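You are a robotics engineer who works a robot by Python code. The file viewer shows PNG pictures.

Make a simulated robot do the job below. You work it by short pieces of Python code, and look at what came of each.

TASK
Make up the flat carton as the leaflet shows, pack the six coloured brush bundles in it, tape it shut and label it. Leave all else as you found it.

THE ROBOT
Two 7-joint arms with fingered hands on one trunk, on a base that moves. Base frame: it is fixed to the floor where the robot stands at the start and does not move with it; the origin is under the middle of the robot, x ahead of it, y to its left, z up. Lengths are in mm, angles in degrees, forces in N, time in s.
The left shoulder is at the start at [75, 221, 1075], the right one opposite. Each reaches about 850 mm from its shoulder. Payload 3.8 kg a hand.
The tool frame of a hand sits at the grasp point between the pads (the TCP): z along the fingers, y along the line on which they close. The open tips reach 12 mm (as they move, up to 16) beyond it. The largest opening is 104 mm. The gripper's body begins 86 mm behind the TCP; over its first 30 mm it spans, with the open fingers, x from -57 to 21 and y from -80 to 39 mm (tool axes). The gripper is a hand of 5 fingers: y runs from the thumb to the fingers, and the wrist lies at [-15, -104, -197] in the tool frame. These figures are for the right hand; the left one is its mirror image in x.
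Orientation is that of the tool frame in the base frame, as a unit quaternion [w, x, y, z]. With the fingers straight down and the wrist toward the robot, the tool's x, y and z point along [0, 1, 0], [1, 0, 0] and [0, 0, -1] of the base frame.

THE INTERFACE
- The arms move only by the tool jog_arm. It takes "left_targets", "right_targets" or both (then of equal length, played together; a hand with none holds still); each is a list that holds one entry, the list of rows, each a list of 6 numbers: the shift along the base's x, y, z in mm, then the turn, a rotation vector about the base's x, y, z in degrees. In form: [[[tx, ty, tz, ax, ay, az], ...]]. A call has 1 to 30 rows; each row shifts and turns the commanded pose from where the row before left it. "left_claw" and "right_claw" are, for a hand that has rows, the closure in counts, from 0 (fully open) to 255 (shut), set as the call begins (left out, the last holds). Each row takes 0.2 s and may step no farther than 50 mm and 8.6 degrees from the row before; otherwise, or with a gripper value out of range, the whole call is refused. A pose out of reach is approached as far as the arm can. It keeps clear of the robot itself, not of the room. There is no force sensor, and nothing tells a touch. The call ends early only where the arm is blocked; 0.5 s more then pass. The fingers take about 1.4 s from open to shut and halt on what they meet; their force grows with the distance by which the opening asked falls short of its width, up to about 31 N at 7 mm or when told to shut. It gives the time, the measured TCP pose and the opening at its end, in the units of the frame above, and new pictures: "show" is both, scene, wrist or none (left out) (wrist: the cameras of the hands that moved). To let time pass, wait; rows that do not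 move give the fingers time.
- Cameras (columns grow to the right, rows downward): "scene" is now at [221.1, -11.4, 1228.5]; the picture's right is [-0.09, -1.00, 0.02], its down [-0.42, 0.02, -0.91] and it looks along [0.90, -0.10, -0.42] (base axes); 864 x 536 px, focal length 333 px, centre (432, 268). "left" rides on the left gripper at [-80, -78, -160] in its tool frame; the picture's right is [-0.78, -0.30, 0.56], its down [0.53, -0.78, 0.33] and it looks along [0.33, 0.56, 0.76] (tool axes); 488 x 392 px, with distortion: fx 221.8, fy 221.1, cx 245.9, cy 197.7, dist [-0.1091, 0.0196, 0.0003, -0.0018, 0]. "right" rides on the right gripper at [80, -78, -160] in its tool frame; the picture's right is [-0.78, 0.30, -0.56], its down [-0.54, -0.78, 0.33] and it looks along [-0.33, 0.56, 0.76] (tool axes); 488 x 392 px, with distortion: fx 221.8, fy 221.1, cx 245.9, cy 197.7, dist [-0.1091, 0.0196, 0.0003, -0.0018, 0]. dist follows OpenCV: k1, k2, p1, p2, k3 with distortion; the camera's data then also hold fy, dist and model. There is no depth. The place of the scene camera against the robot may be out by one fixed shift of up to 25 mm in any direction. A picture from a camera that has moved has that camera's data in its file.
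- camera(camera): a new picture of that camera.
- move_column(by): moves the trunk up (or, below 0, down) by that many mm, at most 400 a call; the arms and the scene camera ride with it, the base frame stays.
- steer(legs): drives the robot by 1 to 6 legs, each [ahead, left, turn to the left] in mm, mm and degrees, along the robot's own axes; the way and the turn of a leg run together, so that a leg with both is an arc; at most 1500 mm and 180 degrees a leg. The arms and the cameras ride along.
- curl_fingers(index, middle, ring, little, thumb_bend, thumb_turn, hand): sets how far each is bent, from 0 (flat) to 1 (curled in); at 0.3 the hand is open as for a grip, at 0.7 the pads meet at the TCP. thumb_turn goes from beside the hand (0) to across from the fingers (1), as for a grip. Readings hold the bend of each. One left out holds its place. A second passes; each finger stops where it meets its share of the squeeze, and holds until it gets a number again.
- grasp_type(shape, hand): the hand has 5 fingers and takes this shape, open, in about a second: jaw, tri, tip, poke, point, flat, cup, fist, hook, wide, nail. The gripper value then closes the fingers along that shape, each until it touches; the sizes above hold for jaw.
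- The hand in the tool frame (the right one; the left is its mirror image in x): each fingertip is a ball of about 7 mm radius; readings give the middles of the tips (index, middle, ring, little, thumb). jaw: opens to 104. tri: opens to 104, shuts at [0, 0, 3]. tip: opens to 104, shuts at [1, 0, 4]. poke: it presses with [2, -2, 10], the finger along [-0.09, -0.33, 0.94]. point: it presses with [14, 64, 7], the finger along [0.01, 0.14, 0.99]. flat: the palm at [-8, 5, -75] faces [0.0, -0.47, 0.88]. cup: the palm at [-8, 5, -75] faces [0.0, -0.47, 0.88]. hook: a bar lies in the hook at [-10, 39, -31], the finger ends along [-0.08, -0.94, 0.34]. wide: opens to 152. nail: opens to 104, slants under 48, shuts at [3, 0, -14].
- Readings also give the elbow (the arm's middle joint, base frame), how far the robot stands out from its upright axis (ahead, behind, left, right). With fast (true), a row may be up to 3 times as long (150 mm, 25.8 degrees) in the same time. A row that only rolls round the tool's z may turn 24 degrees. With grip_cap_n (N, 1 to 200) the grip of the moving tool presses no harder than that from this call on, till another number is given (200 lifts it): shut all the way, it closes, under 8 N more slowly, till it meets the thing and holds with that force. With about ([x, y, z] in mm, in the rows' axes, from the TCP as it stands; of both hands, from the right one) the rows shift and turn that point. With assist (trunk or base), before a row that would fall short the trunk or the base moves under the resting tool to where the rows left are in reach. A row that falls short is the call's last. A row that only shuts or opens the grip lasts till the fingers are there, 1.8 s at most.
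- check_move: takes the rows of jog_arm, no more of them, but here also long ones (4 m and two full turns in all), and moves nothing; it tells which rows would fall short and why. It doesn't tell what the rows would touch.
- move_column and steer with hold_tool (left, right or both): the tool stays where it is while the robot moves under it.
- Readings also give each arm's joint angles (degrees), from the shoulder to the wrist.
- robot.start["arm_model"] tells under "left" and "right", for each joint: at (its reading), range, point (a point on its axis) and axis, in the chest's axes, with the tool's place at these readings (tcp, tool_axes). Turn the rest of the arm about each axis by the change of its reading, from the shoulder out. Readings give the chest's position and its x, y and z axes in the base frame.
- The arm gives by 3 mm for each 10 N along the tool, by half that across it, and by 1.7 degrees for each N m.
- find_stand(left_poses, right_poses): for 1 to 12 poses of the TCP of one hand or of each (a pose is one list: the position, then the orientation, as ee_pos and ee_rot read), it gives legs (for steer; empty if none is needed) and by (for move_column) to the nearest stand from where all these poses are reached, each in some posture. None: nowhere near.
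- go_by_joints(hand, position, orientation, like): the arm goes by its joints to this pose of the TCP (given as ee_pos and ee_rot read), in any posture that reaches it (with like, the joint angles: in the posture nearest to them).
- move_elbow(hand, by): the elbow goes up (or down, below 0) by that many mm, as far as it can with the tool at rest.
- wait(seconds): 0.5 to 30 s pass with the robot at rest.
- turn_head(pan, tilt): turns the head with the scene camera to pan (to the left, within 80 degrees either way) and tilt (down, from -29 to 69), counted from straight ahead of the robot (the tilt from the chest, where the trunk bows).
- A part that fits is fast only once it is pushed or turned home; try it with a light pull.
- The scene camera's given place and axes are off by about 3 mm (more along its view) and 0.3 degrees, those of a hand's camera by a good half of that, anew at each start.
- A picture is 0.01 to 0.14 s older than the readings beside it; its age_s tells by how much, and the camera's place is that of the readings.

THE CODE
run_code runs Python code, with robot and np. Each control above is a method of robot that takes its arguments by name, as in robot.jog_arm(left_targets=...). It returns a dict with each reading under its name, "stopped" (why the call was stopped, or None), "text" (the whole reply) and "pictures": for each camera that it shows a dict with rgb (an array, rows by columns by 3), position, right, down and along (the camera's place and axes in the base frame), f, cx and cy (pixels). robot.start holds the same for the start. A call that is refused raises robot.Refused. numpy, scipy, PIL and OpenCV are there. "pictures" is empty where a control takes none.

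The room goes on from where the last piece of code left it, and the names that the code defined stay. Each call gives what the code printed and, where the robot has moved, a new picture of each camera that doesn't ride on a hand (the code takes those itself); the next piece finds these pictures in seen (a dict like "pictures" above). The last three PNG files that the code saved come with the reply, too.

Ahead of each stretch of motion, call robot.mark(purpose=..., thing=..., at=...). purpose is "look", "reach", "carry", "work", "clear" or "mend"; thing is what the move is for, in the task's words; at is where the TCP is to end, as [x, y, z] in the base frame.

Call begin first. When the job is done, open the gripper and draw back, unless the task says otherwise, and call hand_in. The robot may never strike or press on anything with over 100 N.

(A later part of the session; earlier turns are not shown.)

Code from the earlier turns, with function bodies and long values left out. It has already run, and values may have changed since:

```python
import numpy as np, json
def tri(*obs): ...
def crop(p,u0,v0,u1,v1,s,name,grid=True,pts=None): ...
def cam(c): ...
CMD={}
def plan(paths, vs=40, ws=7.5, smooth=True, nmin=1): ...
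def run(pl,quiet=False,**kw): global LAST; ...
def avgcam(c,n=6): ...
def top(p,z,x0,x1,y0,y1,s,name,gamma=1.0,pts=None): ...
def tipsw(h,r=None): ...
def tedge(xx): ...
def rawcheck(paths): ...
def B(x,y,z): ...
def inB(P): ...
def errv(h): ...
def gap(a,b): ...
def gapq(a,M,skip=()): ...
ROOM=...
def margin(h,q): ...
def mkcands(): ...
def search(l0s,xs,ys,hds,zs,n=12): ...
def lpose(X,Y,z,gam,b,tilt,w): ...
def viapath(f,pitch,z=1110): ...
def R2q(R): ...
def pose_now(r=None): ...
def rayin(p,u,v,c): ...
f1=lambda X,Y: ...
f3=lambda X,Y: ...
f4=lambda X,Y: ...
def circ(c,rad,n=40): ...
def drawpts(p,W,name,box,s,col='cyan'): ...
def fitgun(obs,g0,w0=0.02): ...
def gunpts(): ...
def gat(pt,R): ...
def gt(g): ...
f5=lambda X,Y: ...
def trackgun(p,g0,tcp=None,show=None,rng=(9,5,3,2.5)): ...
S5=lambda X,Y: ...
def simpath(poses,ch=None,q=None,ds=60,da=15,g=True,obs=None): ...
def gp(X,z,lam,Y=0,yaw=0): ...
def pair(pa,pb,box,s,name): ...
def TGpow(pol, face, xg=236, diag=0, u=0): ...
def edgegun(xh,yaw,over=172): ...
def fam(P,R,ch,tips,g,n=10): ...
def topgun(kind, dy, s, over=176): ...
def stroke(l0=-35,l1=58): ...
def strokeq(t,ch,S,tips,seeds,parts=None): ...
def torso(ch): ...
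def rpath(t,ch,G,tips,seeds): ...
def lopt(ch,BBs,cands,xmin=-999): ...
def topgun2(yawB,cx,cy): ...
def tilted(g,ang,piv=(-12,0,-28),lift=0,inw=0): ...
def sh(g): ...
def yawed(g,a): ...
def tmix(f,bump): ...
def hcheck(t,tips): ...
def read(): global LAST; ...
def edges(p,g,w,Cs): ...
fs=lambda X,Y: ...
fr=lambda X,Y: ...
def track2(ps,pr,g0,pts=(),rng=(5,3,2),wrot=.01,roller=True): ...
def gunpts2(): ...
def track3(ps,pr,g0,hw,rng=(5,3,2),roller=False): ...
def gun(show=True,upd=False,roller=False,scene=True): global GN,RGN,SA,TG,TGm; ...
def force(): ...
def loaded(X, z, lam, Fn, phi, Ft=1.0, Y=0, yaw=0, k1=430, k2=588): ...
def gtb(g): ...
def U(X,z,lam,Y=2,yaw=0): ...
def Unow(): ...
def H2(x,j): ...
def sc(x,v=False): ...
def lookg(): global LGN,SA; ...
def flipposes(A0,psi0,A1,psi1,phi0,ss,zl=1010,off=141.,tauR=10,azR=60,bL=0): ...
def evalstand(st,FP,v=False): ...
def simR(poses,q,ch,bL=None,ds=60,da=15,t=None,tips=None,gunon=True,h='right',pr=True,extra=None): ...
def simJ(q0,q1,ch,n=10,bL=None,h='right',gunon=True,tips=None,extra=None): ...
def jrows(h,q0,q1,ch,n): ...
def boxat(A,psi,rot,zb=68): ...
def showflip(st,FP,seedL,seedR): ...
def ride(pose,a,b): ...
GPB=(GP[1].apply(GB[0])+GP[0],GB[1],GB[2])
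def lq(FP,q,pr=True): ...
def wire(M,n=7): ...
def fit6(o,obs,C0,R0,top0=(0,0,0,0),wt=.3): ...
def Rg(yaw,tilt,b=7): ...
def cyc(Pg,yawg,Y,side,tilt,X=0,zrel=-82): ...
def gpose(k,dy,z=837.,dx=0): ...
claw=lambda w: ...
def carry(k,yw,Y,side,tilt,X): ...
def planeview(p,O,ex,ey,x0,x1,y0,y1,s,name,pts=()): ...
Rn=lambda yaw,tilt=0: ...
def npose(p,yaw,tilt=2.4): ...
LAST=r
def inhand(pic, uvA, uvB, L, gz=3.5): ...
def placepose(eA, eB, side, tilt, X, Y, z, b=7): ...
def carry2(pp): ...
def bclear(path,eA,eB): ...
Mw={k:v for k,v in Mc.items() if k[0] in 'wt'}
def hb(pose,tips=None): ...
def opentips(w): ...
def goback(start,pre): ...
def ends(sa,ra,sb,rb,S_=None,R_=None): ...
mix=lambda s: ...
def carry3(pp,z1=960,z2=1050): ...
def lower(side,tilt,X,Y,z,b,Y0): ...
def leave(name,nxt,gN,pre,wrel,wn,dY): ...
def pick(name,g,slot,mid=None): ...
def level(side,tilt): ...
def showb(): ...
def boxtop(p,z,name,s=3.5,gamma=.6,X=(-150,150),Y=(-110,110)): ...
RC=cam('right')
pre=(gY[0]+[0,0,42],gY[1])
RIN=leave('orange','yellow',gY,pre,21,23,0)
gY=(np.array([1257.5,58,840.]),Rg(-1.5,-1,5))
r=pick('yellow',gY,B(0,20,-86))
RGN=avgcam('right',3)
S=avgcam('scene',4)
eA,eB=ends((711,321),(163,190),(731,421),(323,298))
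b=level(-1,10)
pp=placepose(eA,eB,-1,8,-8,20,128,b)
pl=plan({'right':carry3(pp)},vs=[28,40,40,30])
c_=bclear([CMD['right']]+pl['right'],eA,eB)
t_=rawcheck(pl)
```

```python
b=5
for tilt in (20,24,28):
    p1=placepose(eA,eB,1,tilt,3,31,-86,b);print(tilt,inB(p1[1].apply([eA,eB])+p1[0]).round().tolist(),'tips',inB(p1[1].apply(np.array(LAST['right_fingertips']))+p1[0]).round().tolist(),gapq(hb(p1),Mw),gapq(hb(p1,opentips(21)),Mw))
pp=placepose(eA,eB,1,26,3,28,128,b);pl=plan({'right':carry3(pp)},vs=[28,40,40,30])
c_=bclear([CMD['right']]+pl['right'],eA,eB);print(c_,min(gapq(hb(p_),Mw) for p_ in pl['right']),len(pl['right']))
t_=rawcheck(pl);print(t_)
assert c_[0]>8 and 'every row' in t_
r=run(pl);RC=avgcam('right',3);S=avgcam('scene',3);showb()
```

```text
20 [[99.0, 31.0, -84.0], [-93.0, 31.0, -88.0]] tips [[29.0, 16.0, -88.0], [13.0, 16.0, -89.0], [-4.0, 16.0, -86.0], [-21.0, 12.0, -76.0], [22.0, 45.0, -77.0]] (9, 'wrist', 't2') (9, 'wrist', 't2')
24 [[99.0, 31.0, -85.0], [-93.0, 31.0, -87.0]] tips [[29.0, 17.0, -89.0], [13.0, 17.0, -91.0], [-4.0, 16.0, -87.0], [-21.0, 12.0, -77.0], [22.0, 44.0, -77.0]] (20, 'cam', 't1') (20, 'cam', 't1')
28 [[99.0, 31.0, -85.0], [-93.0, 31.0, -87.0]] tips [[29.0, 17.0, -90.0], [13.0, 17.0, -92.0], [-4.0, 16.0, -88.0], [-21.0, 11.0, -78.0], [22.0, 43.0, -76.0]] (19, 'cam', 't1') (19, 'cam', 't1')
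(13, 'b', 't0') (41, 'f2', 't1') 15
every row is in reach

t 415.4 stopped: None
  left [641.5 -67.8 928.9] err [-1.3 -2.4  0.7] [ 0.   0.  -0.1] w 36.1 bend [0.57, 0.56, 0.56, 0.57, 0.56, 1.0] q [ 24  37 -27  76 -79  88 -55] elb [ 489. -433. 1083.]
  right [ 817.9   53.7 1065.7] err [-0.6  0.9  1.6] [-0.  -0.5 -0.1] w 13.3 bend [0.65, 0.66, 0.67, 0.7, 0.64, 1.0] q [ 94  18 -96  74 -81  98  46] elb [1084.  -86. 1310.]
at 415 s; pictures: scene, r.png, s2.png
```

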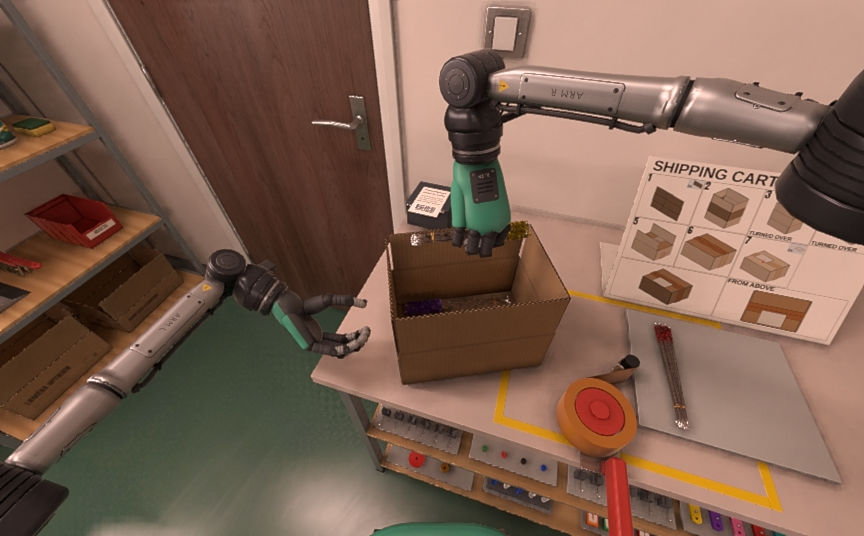

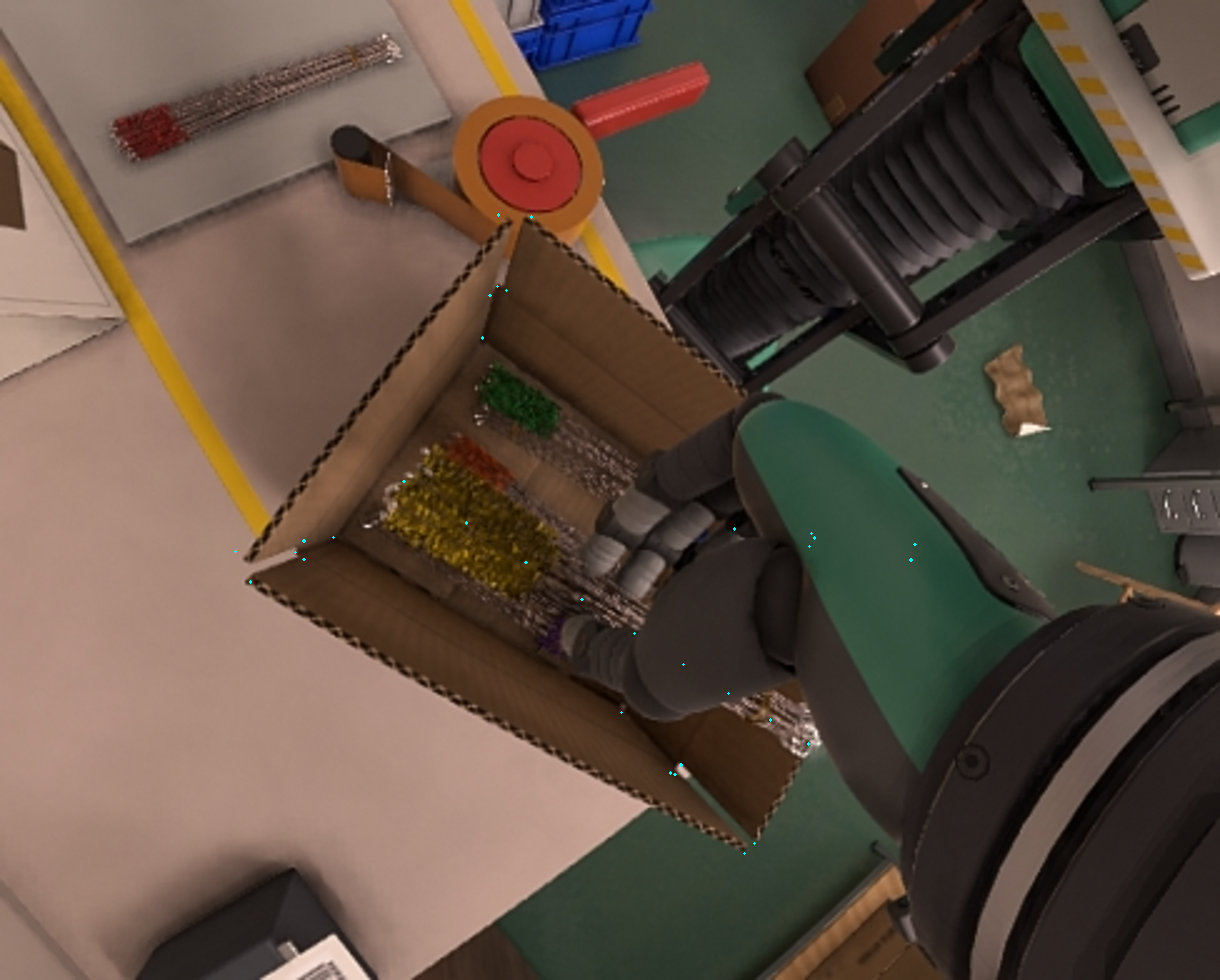

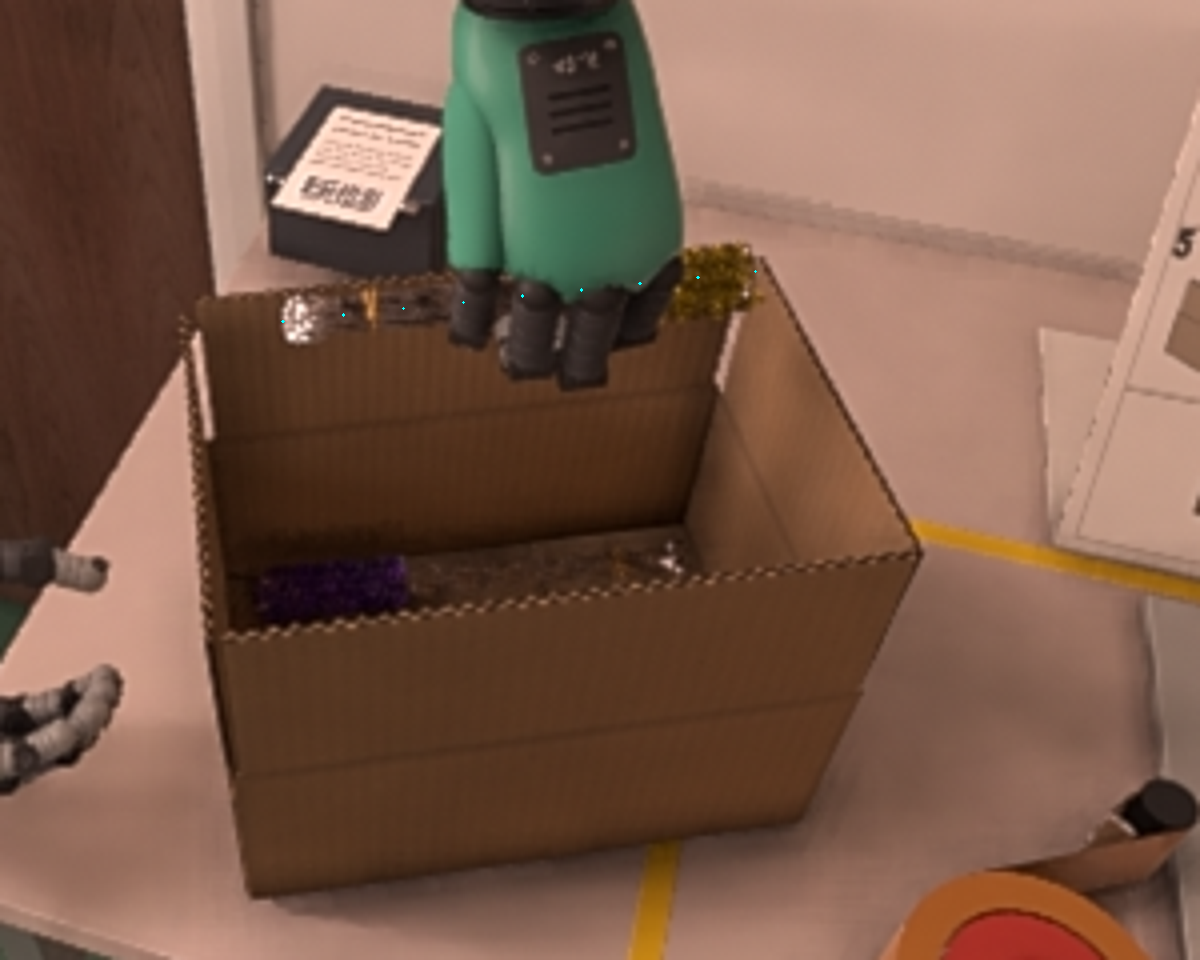

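```python
gRd=(np.array([1200.,117,839.8]),Rg(-1,-1,5));pre=(gRd[0]+[0,0,42],gRd[1])
print(ROOM['leaf'],gapq(hb(gRd),{'leaf':ROOM['leaf']}),gapq(hb(pre),{'leaf':ROOM['leaf']}),gap(hb(gRd),GPB))
assert gapq(hb(gRd),{'leaf':ROOM['leaf']})[0]>20
pl=lower(1,27,2,34,-87,5,28)
robot.mark(purpose='carry',thing='yellow brush bundle',at=pl['right'][-1][0].round().tolist())
r=run(pl);print(tipsw('right')[:,2]);RC=cam('right');boxtop(RC,838,'b1.png')
assert not r['stopped'] and np.abs(errv('right')).max()<5
RIN=leave('yellow','red',gRd,pre,20,28,-6);boxtop(RIN,834,'in.png')
RGN=avgcam('right',4);top(RGN,836,1120,1300,-80,200,4,'t.png',gamma=0.8,pts=tipsw('right'));print(tipsw('right').round(1))
```

```text
[[1090.  197.  821.]
 [1509.  186.  821.]
 [1510.  333. 1085.]
 [1094.  344. 1085.]] (64, 'f0', 'leaf') (82, 'f0', 'leaf') (89, 'palm', 'roller')
walls (20, 'cam', 't1')
t 417.6 stopped: None
  left [642.6 -68.2 929.2] err [-0.2 -2.8  1. ] [ 0.   0.1 -0.1] w 36.1 bend [0.57, 0.56, 0.56, 0.57, 0.56, 1.0] q [ 24  37 -27  76 -79  88 -55] elb [ 489. -433. 1083.]
  right [814.7  57.8 852.4] err [-0.5  0.   3.4] [ 0.1 -0.6 -0.1] w 13.3 bend [0.65, 0.67, 0.67, 0.7, 0.64, 1.0] q [  74    8 -104   55  -92   78   39] elb [1046. -106. 1204.]
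[843.3 843.4 844.7 855.4 857.5]
leave (21, 'f1', 't1') every row is in reach

t 424.3 stopped: None
  left [641.8 -66.7 928. ] err [-1.  -1.3 -0.2] [ 0.1  0.1 -0.2] w 36.1 bend [0.57, 0.56, 0.56, 0.57, 0.56, 1.0] q [ 24  37 -27  76 -79  88 -56] elb [ 489. -431. 1086.]
  right [1199.7  117.6  881.6] err [-0.3  0.6 -0.2] [0.2 0.1 0.1] w 40.2 bend [0.54, 0.54, 0.54, 0.54, 0.55, 1.0] q [  86   52 -121   80 -116   82  -32] elb [1258. -132. 1261.]
[[1227.8  123.9  878.5]
 [1228.1  106.   876.7]
 [1227.6   90.8  879.7]
 [1228.9   72.5  890.9]
 [1171.4  118.4  878.7]]
at 424 s; pictures: scene, b1.png, in.png, t.png
```

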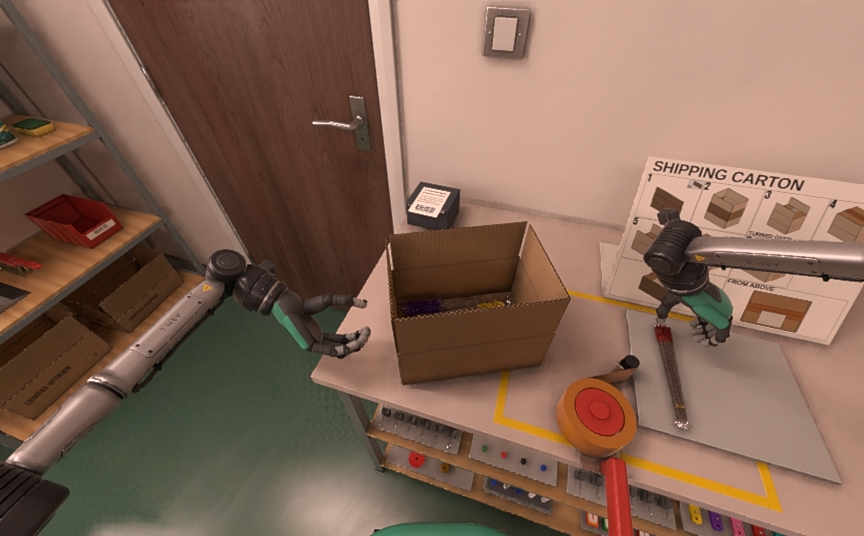

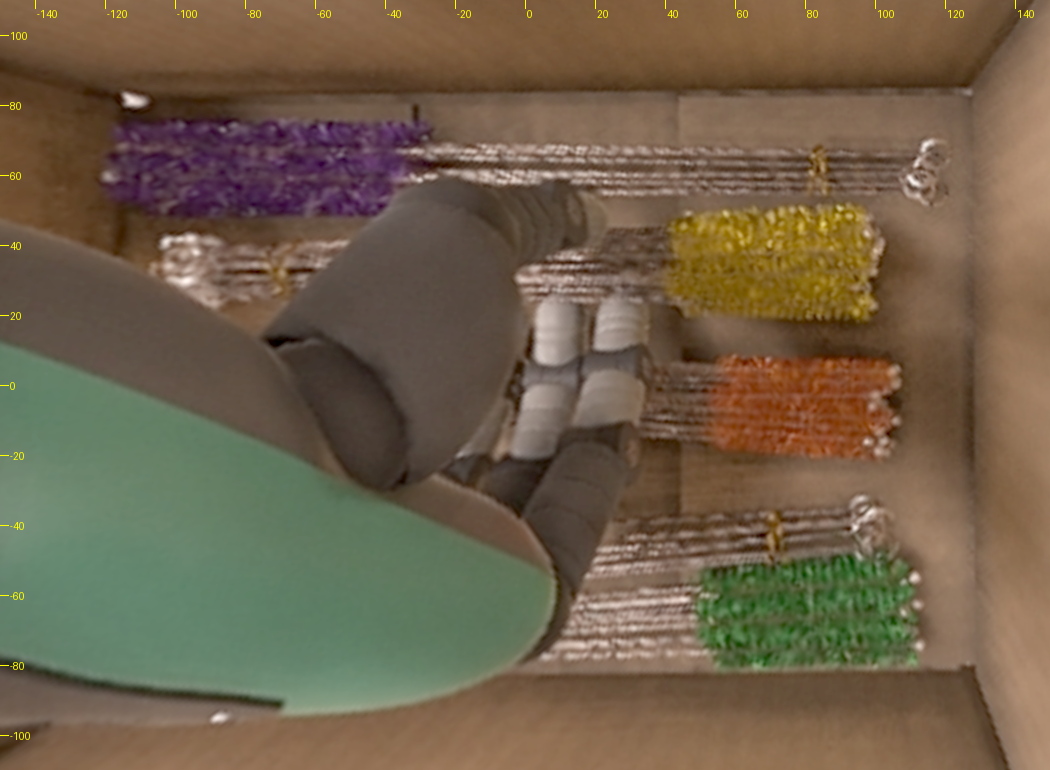

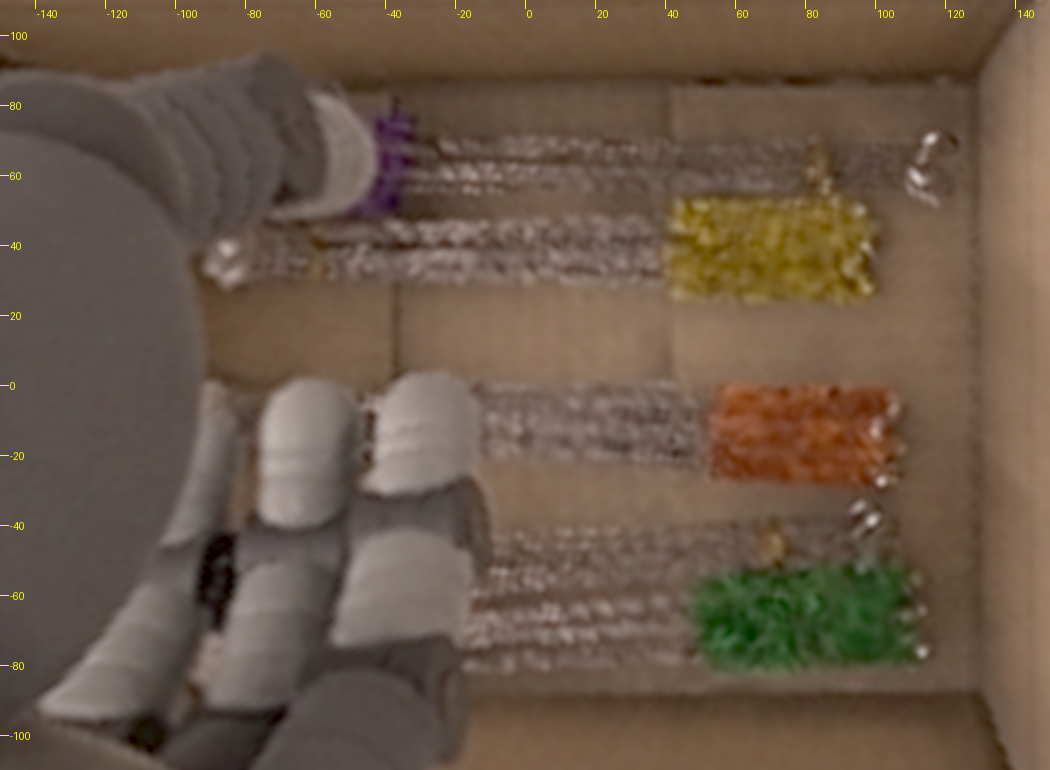

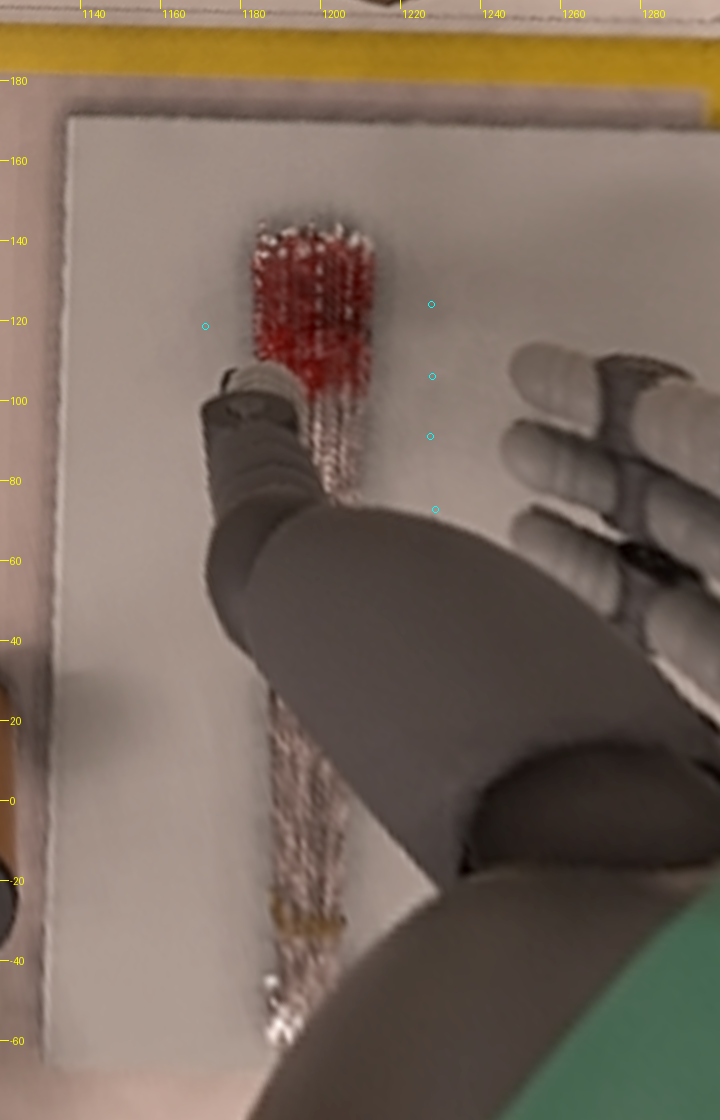

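```python
gRd=(np.array([1199.,118.5,839.3]),Rg(-1,-1,5))
r=pick('red',gRd,B(0,14,-84))
RGN=avgcam('right',3);crop(RGN,0,0,488,392,2.5,'r.png');S=avgcam('scene',4);crop(S,600,260,764,460,6,'s2.png');print(LAST['right_fingertips'])
```

```text
[[1226.7  124.5  838.5]
 [1226.   107.3  837. ]
 [1226.4   91.4  839.7]
 [1227.7   73.1  850.8]
 [1170.3  119.2  838.6]] [-0.4 -0.2  2.3]
[[1220.5  123.   840.2]
 [1219.4  106.6  838.1]
 [1218.2   90.5  841. ]
 [1218.6   74.1  850.9]
 [1175.6  118.1  838.4]] 29.9
t 427.4 stopped: None
  left [641.9 -67.  928. ] err [-0.9 -1.6 -0.2] [ 0.   0.1 -0.1] w 36.1 bend [0.57, 0.56, 0.56, 0.57, 0.56, 1.0] q [ 24  37 -28  76 -79  88 -56] elb [ 490. -431. 1086.]
  right [1197.4  119.9  885.2] err [-1.6  1.4  0.9] [ 0.3 -0.  -0.1] w 11.4 bend [0.66, 0.65, 0.68, 0.68, 0.66, 1.0] q [  86   51 -121   80 -116   82  -32] elb [1255. -129. 1264.]
[[5.3, 13.0, 5.0], [-11.3, 13.2, 3.7], [-27.6, 10.2, 0.8], [-42.8, 12.1, -11.6], [0.4, -11.3, 1.9]]
at 428 s; pictures: scene, r.png, s2.png
```

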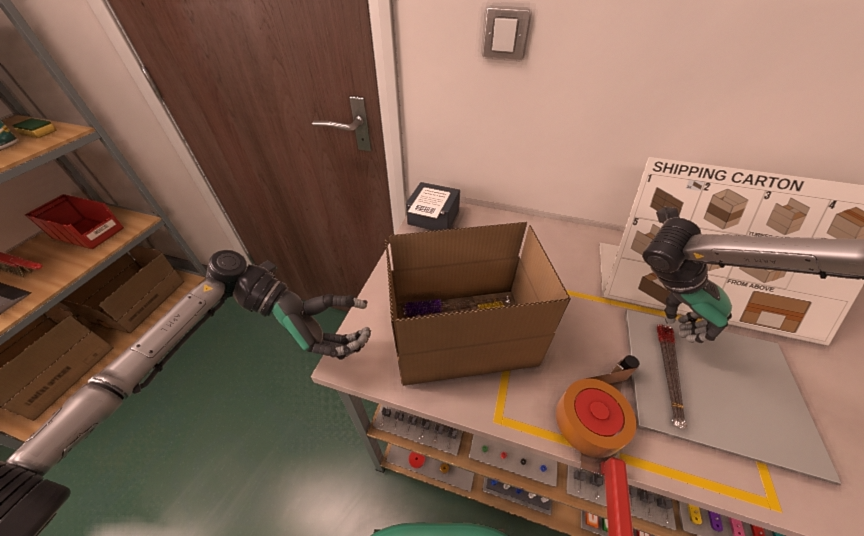

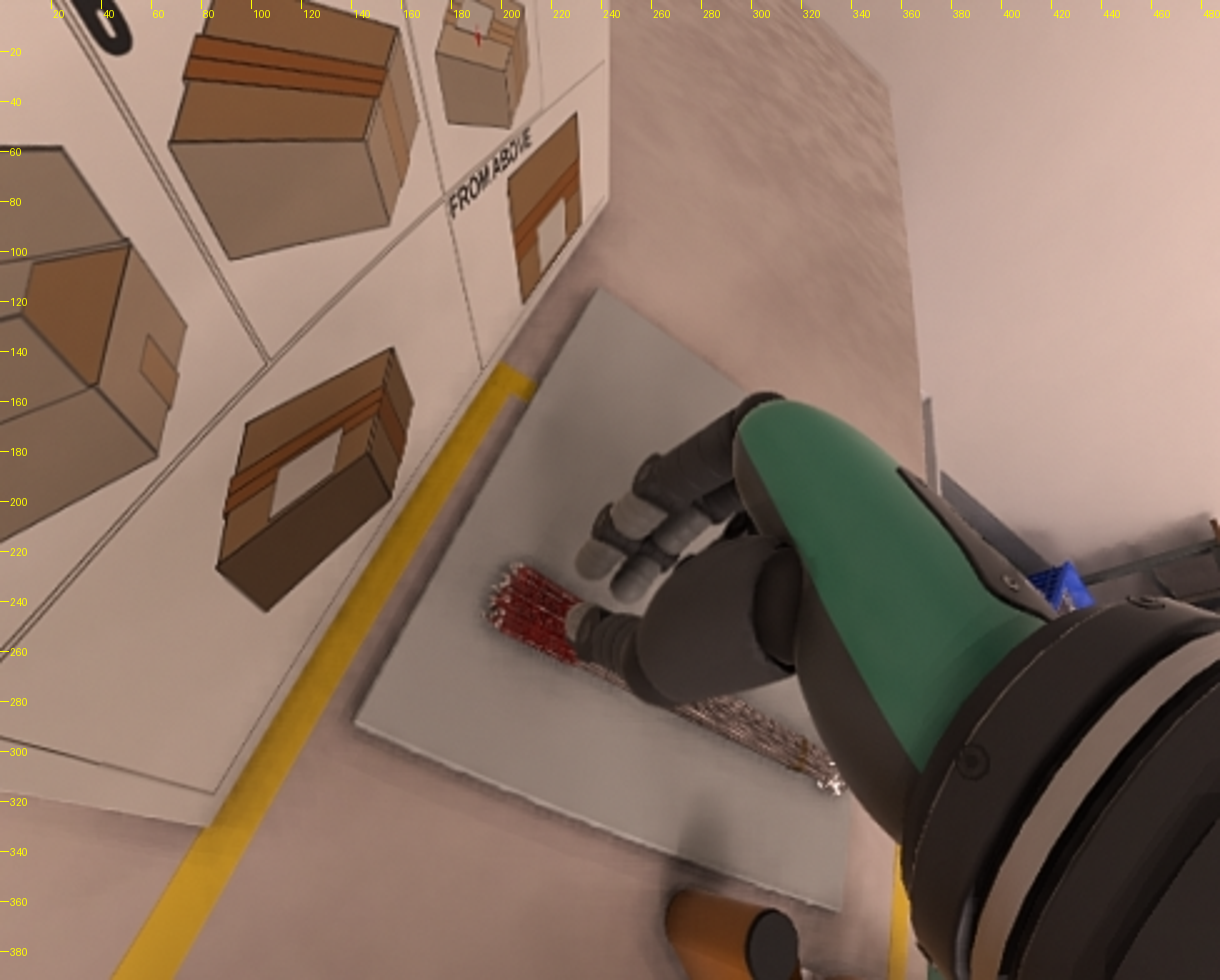

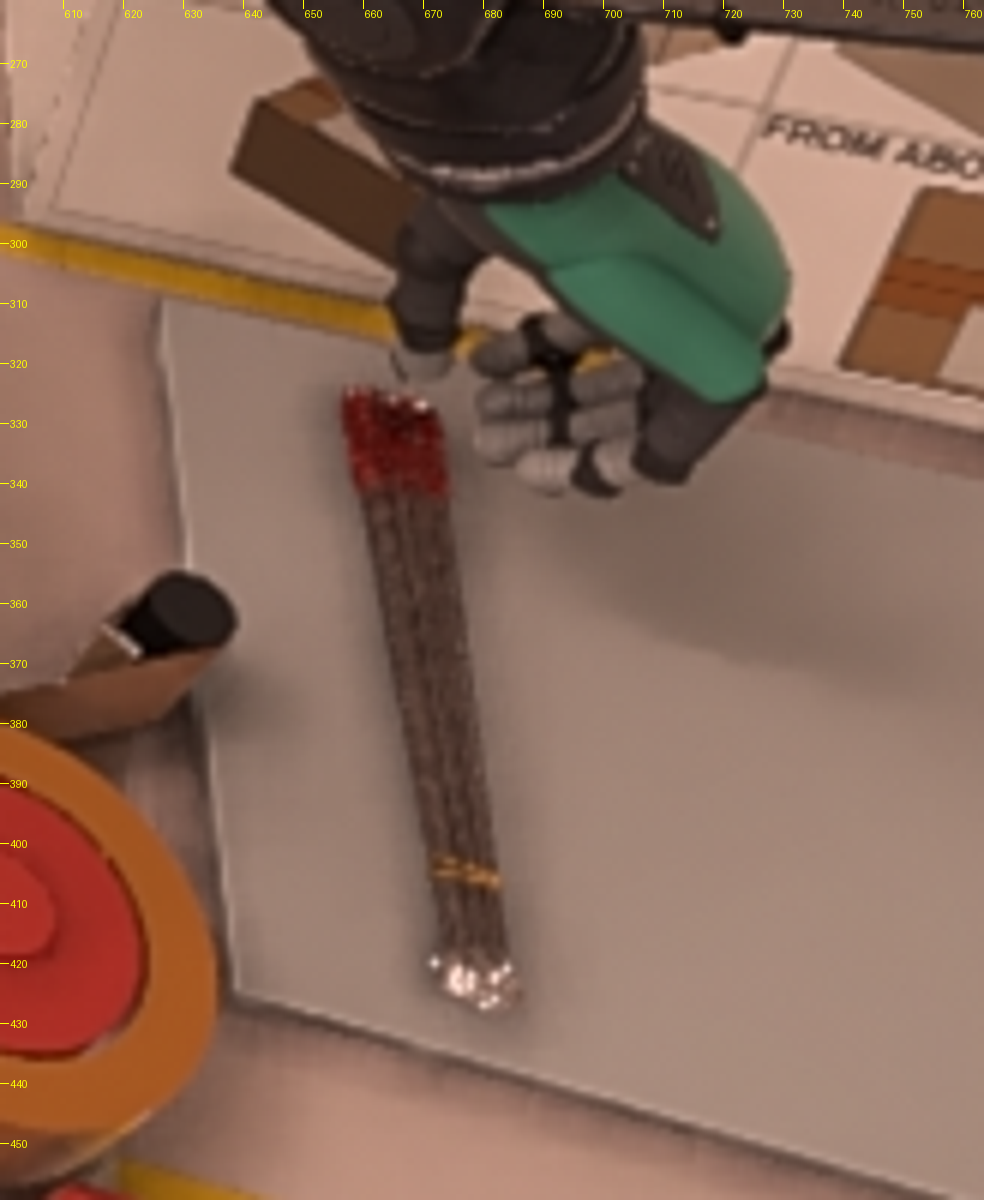

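```python
top(RGN,834,1120,1300,-130,200,3.4,'t.png',gamma=0.8,pts=tipsw('right'))
top(S,830,1040,1320,-230,200,2.6,'t2.png',gamma=0.8)
print(tedge(1196))
for y,z in ((22,840.5),(-66,840.5),(-86,836)):
    g_=(np.array([1196.,y,z]),Rg(-3,-1,5));print(gap(hb(g_,opentips(24)),GPB))
print(tri((S,676.5,404.5),(RGN,320,305)), tri((S,664,325),(RGN,199,236)))
print(tri((S,638.5,424.5),(RGN,335,363)), tri((S,626.5,309),(RGN,142,288)))
```

```text
-164.2418
(21, 'th', 'roller')
(43, 'th', 'roll')
(36, 'th', 'roll')
(array([1191.1,  -29.6,  836.4]), [1.2, 1.2]) (array([1203.9,  143. ,  833.5]), [0.1, 0.1])
(array([1131.8,  -76.9,  825. ]), [0.9, 0.9]) (array([1137.8,  170.2,  828.1]), [0.6, 0.6])
at 428 s; pictures: t.png, t2.png
```

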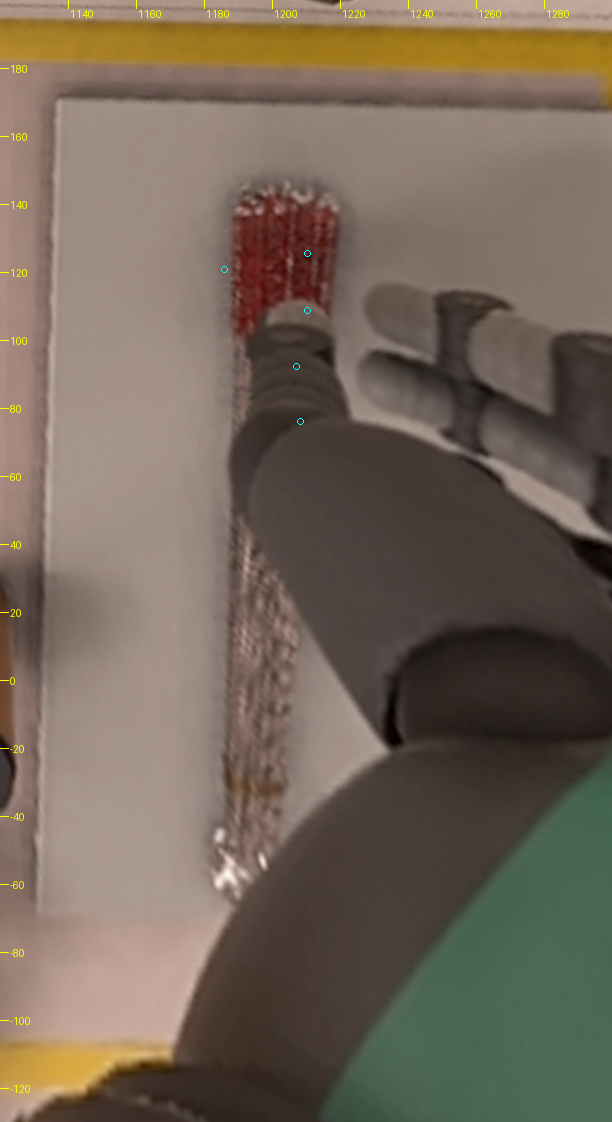

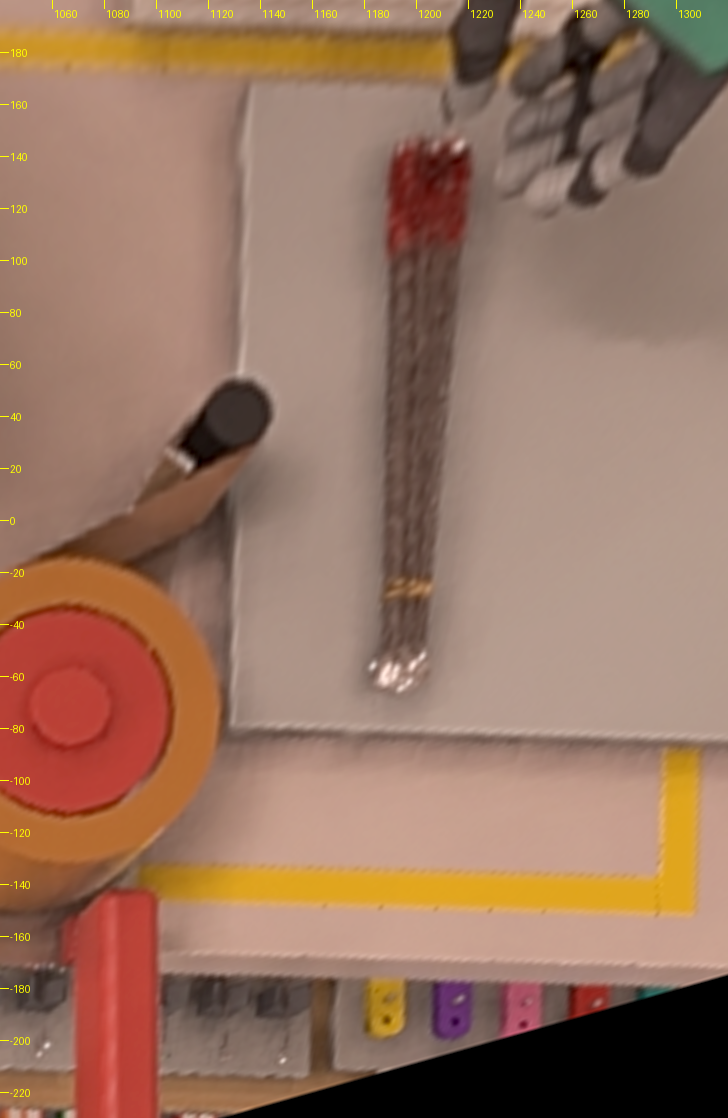

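```python
xr=lambda y:1193+(y+30)*11/173
Rr=Rg(-3.6,-1,5);g1=(np.array([xr(50)+1.5,50,840.3]),Rr);g2=(np.array([xr(-55)+1.5,-55,840.6]),Rr)
robot.mark(purpose='mend',thing='red brush bundle',at=g2[0].round().tolist())
r=run(plan({'right':[(g1[0]+[0,14,26],Rr),(g1[0]+[0,1,10],Rr),g1]},vs=[22,12,6]),right_claw=claw(24),quiet=True);print(tipsw('right').round(1),errv('right'))
r=run({'right':[g1]},right_claw=255,grip_cap_n=5,quiet=True);print(tipsw('right').round(1),r['right_gripper_width'])
assert r['right_gripper_width']>8
r=run(plan({'right':[g2]},vs=15));print(tipsw('right').round(1))
RGN=avgcam('right',3);top(RGN,834,1100,1300,-200,200,2.8,'t.png',gamma=0.8,pts=tipsw('right'));S=avgcam('scene',3);top(S,830,1040,1320,-230,200,2.6,'t2.png',gamma=0.8)
```

```text
[[1223.9   55.5  838.9]
 [1222.5   39.6  837. ]
 [1222.7   21.4  839.9]
 [1222.5    6.   850.5]
 [1174.3   52.5  838.6]] [-0.2  1.   1.4]
[[1212.3   55.5  840. ]
 [1212.8   38.4  836.8]
 [1210.5   21.3  837.2]
 [1207.     5.2  849.2]
 [1179.7   50.5  838.1]] 16.9
t 432.8 stopped: None
  left [641.7 -67.1 928.1] err [-1.1 -1.7 -0.1] [ 0.   0.  -0.1] w 36.1 bend [0.57, 0.56, 0.56, 0.57, 0.56, 1.0] q [ 24  37 -28  76 -79  88 -56] elb [ 491. -431. 1082.]
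  right [1191.9  -52.9  842.2] err [-1.   2.1  1.6] [ 0.6 -0.1 -0.2] w 17.2 bend [0.64, 0.64, 0.67, 0.68, 0.63, 1.0] q [  80   65 -124  112 -128   88   -6] elb [1315. -174. 1249.]
[[1206.8  -47.6  839.5]
 [1204.8  -64.6  837.5]
 [1201.8  -81.4  838.5]
 [1200.3  -97.6  849.6]
 [1174.2  -50.7  839.4]]
at 433 s; pictures: scene, t.png, t2.png
```

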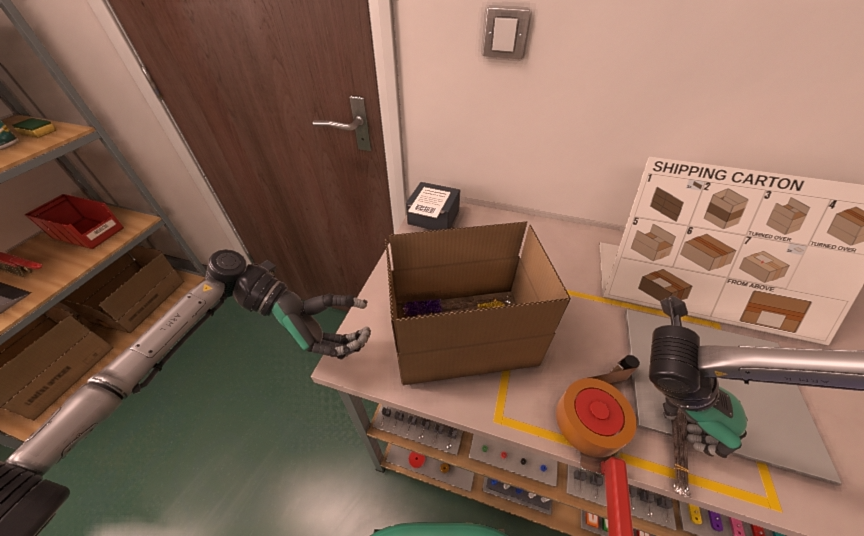

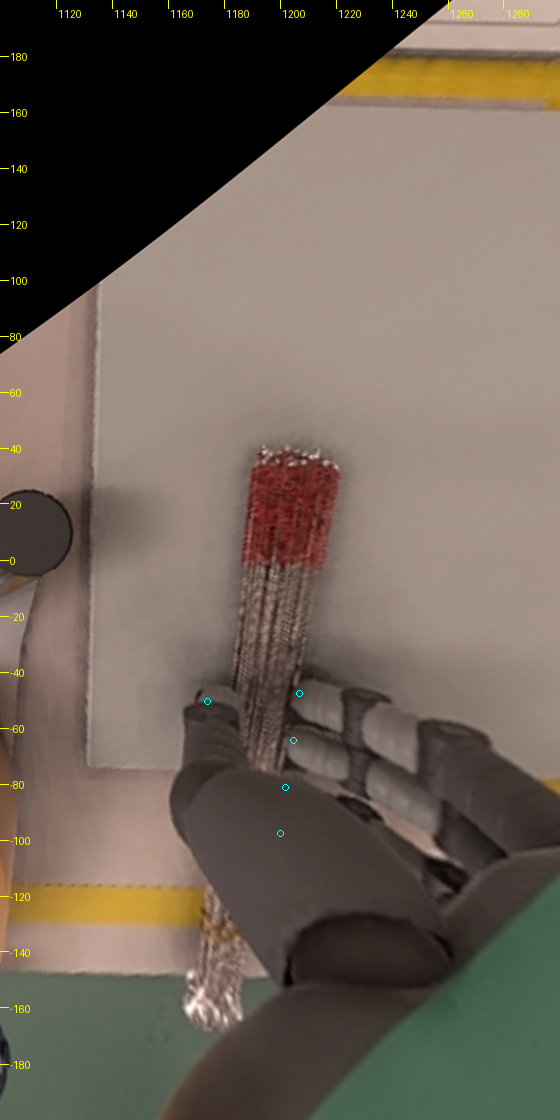

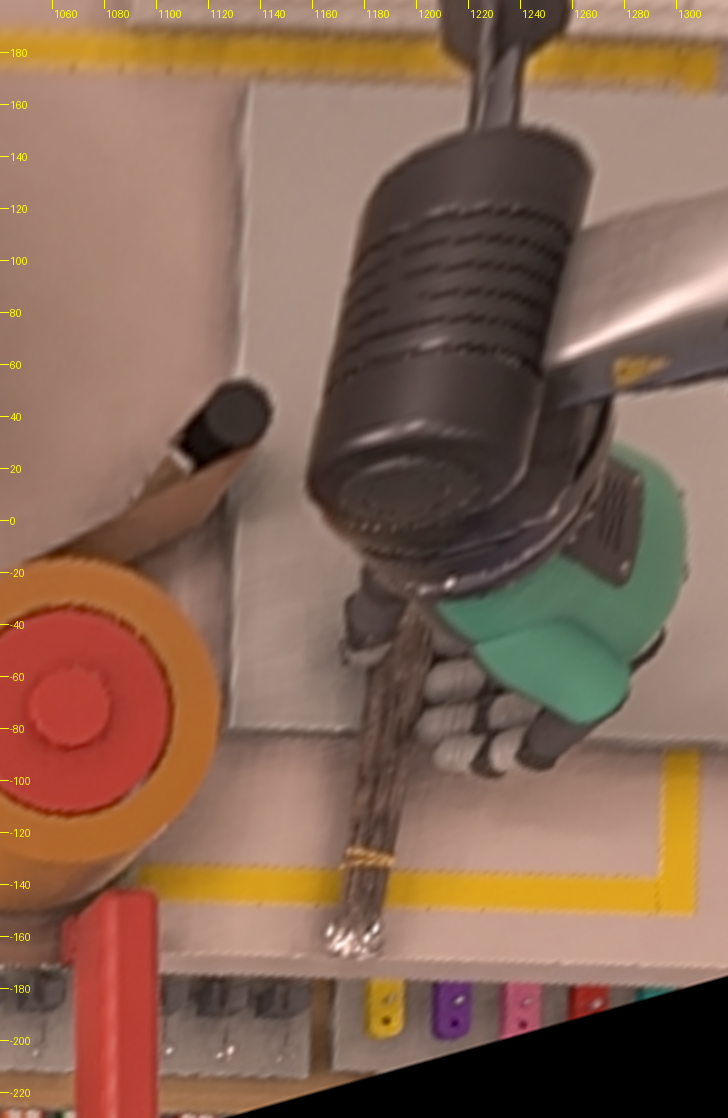

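```python
Rr=Rg(-7,-1,4);g3=(np.array([1188.,-98,835.]),Rr)
robot.mark(purpose='mend',thing='red brush bundle',at=g3[0].round().tolist())
r=run({'right':[g2]},right_claw=claw(23),quiet=True)
r=run(plan({'right':[(g3[0]+[1,6,6.5],Rr),(g3[0]+[0,0,3],Rr),g3]},vs=[16,6,3]),quiet=True);print(tipsw('right').round(1),errv('right'))
RGN=avgcam('right',2);top(RGN,834,1120,1280,-190,60,4,'t.png',gamma=0.8,pts=tipsw('right'))
r=run({'right':[g3]},right_claw=255,grip_cap_n=12,quiet=True);print(tipsw('right').round(1),r['right_gripper_width'])
if r['right_gripper_width']>8:
    robot.mark(purpose='carry',thing='red brush bundle',at=B(0,14,-84).round().tolist())
    r=run(plan({'right':[(g3[0]+[0,0,16],Rr),(g3[0]+[0,6,48],Rr)]},vs=[8,14]))
RGN=avgcam('right',3);crop(RGN,0,0,488,392,2.5,'r.png');S=avgcam('scene',4);crop(S,610,330,774,530,6,'s2.png');print(LAST['right_fingertips'])
```

```text
[[1211.7  -93.6  832.4]
 [1210.  -110.6  830.7]
 [1208.3 -126.7  832.7]
 [1207.6 -144.3  844.4]
 [1164.6  -93.1  831.7]] [0.2 0.9 0.1]
[[1204.2  -92.6  832.3]
 [1200.  -109.2  830.5]
 [1195.6 -126.5  833.6]
 [1192.5 -141.5  843.8]
 [1174.4  -94.1  832.1]] 13.7
t 438.7 stopped: None
  left [641.9 -66.9 928. ] err [-0.9 -1.5 -0.2] [ 0.   0.  -0.1] w 36.1 bend [0.57, 0.56, 0.56, 0.57, 0.56, 1.0] q [ 24  37 -28  76 -79  88 -56] elb [ 491. -431. 1082.]
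  right [1187.1  -91.9  884.3] err [-0.9  0.1  1.3] [ 0.1 -0.1 -0.2] w 12.8 bend [0.64, 0.66, 0.67, 0.7, 0.64, 1.0] q [  82   72 -122  123 -126   96   -3] elb [1337. -197. 1261.]
[[5.9, 14.8, 3.4], [-11.0, 12.9, 4.2], [-28.4, 10.8, -0.2], [-42.9, 9.8, -11.5], [0.1, -15.2, 2.8]]
at 439 s; pictures: scene, t.png, r.png, s2.png
```

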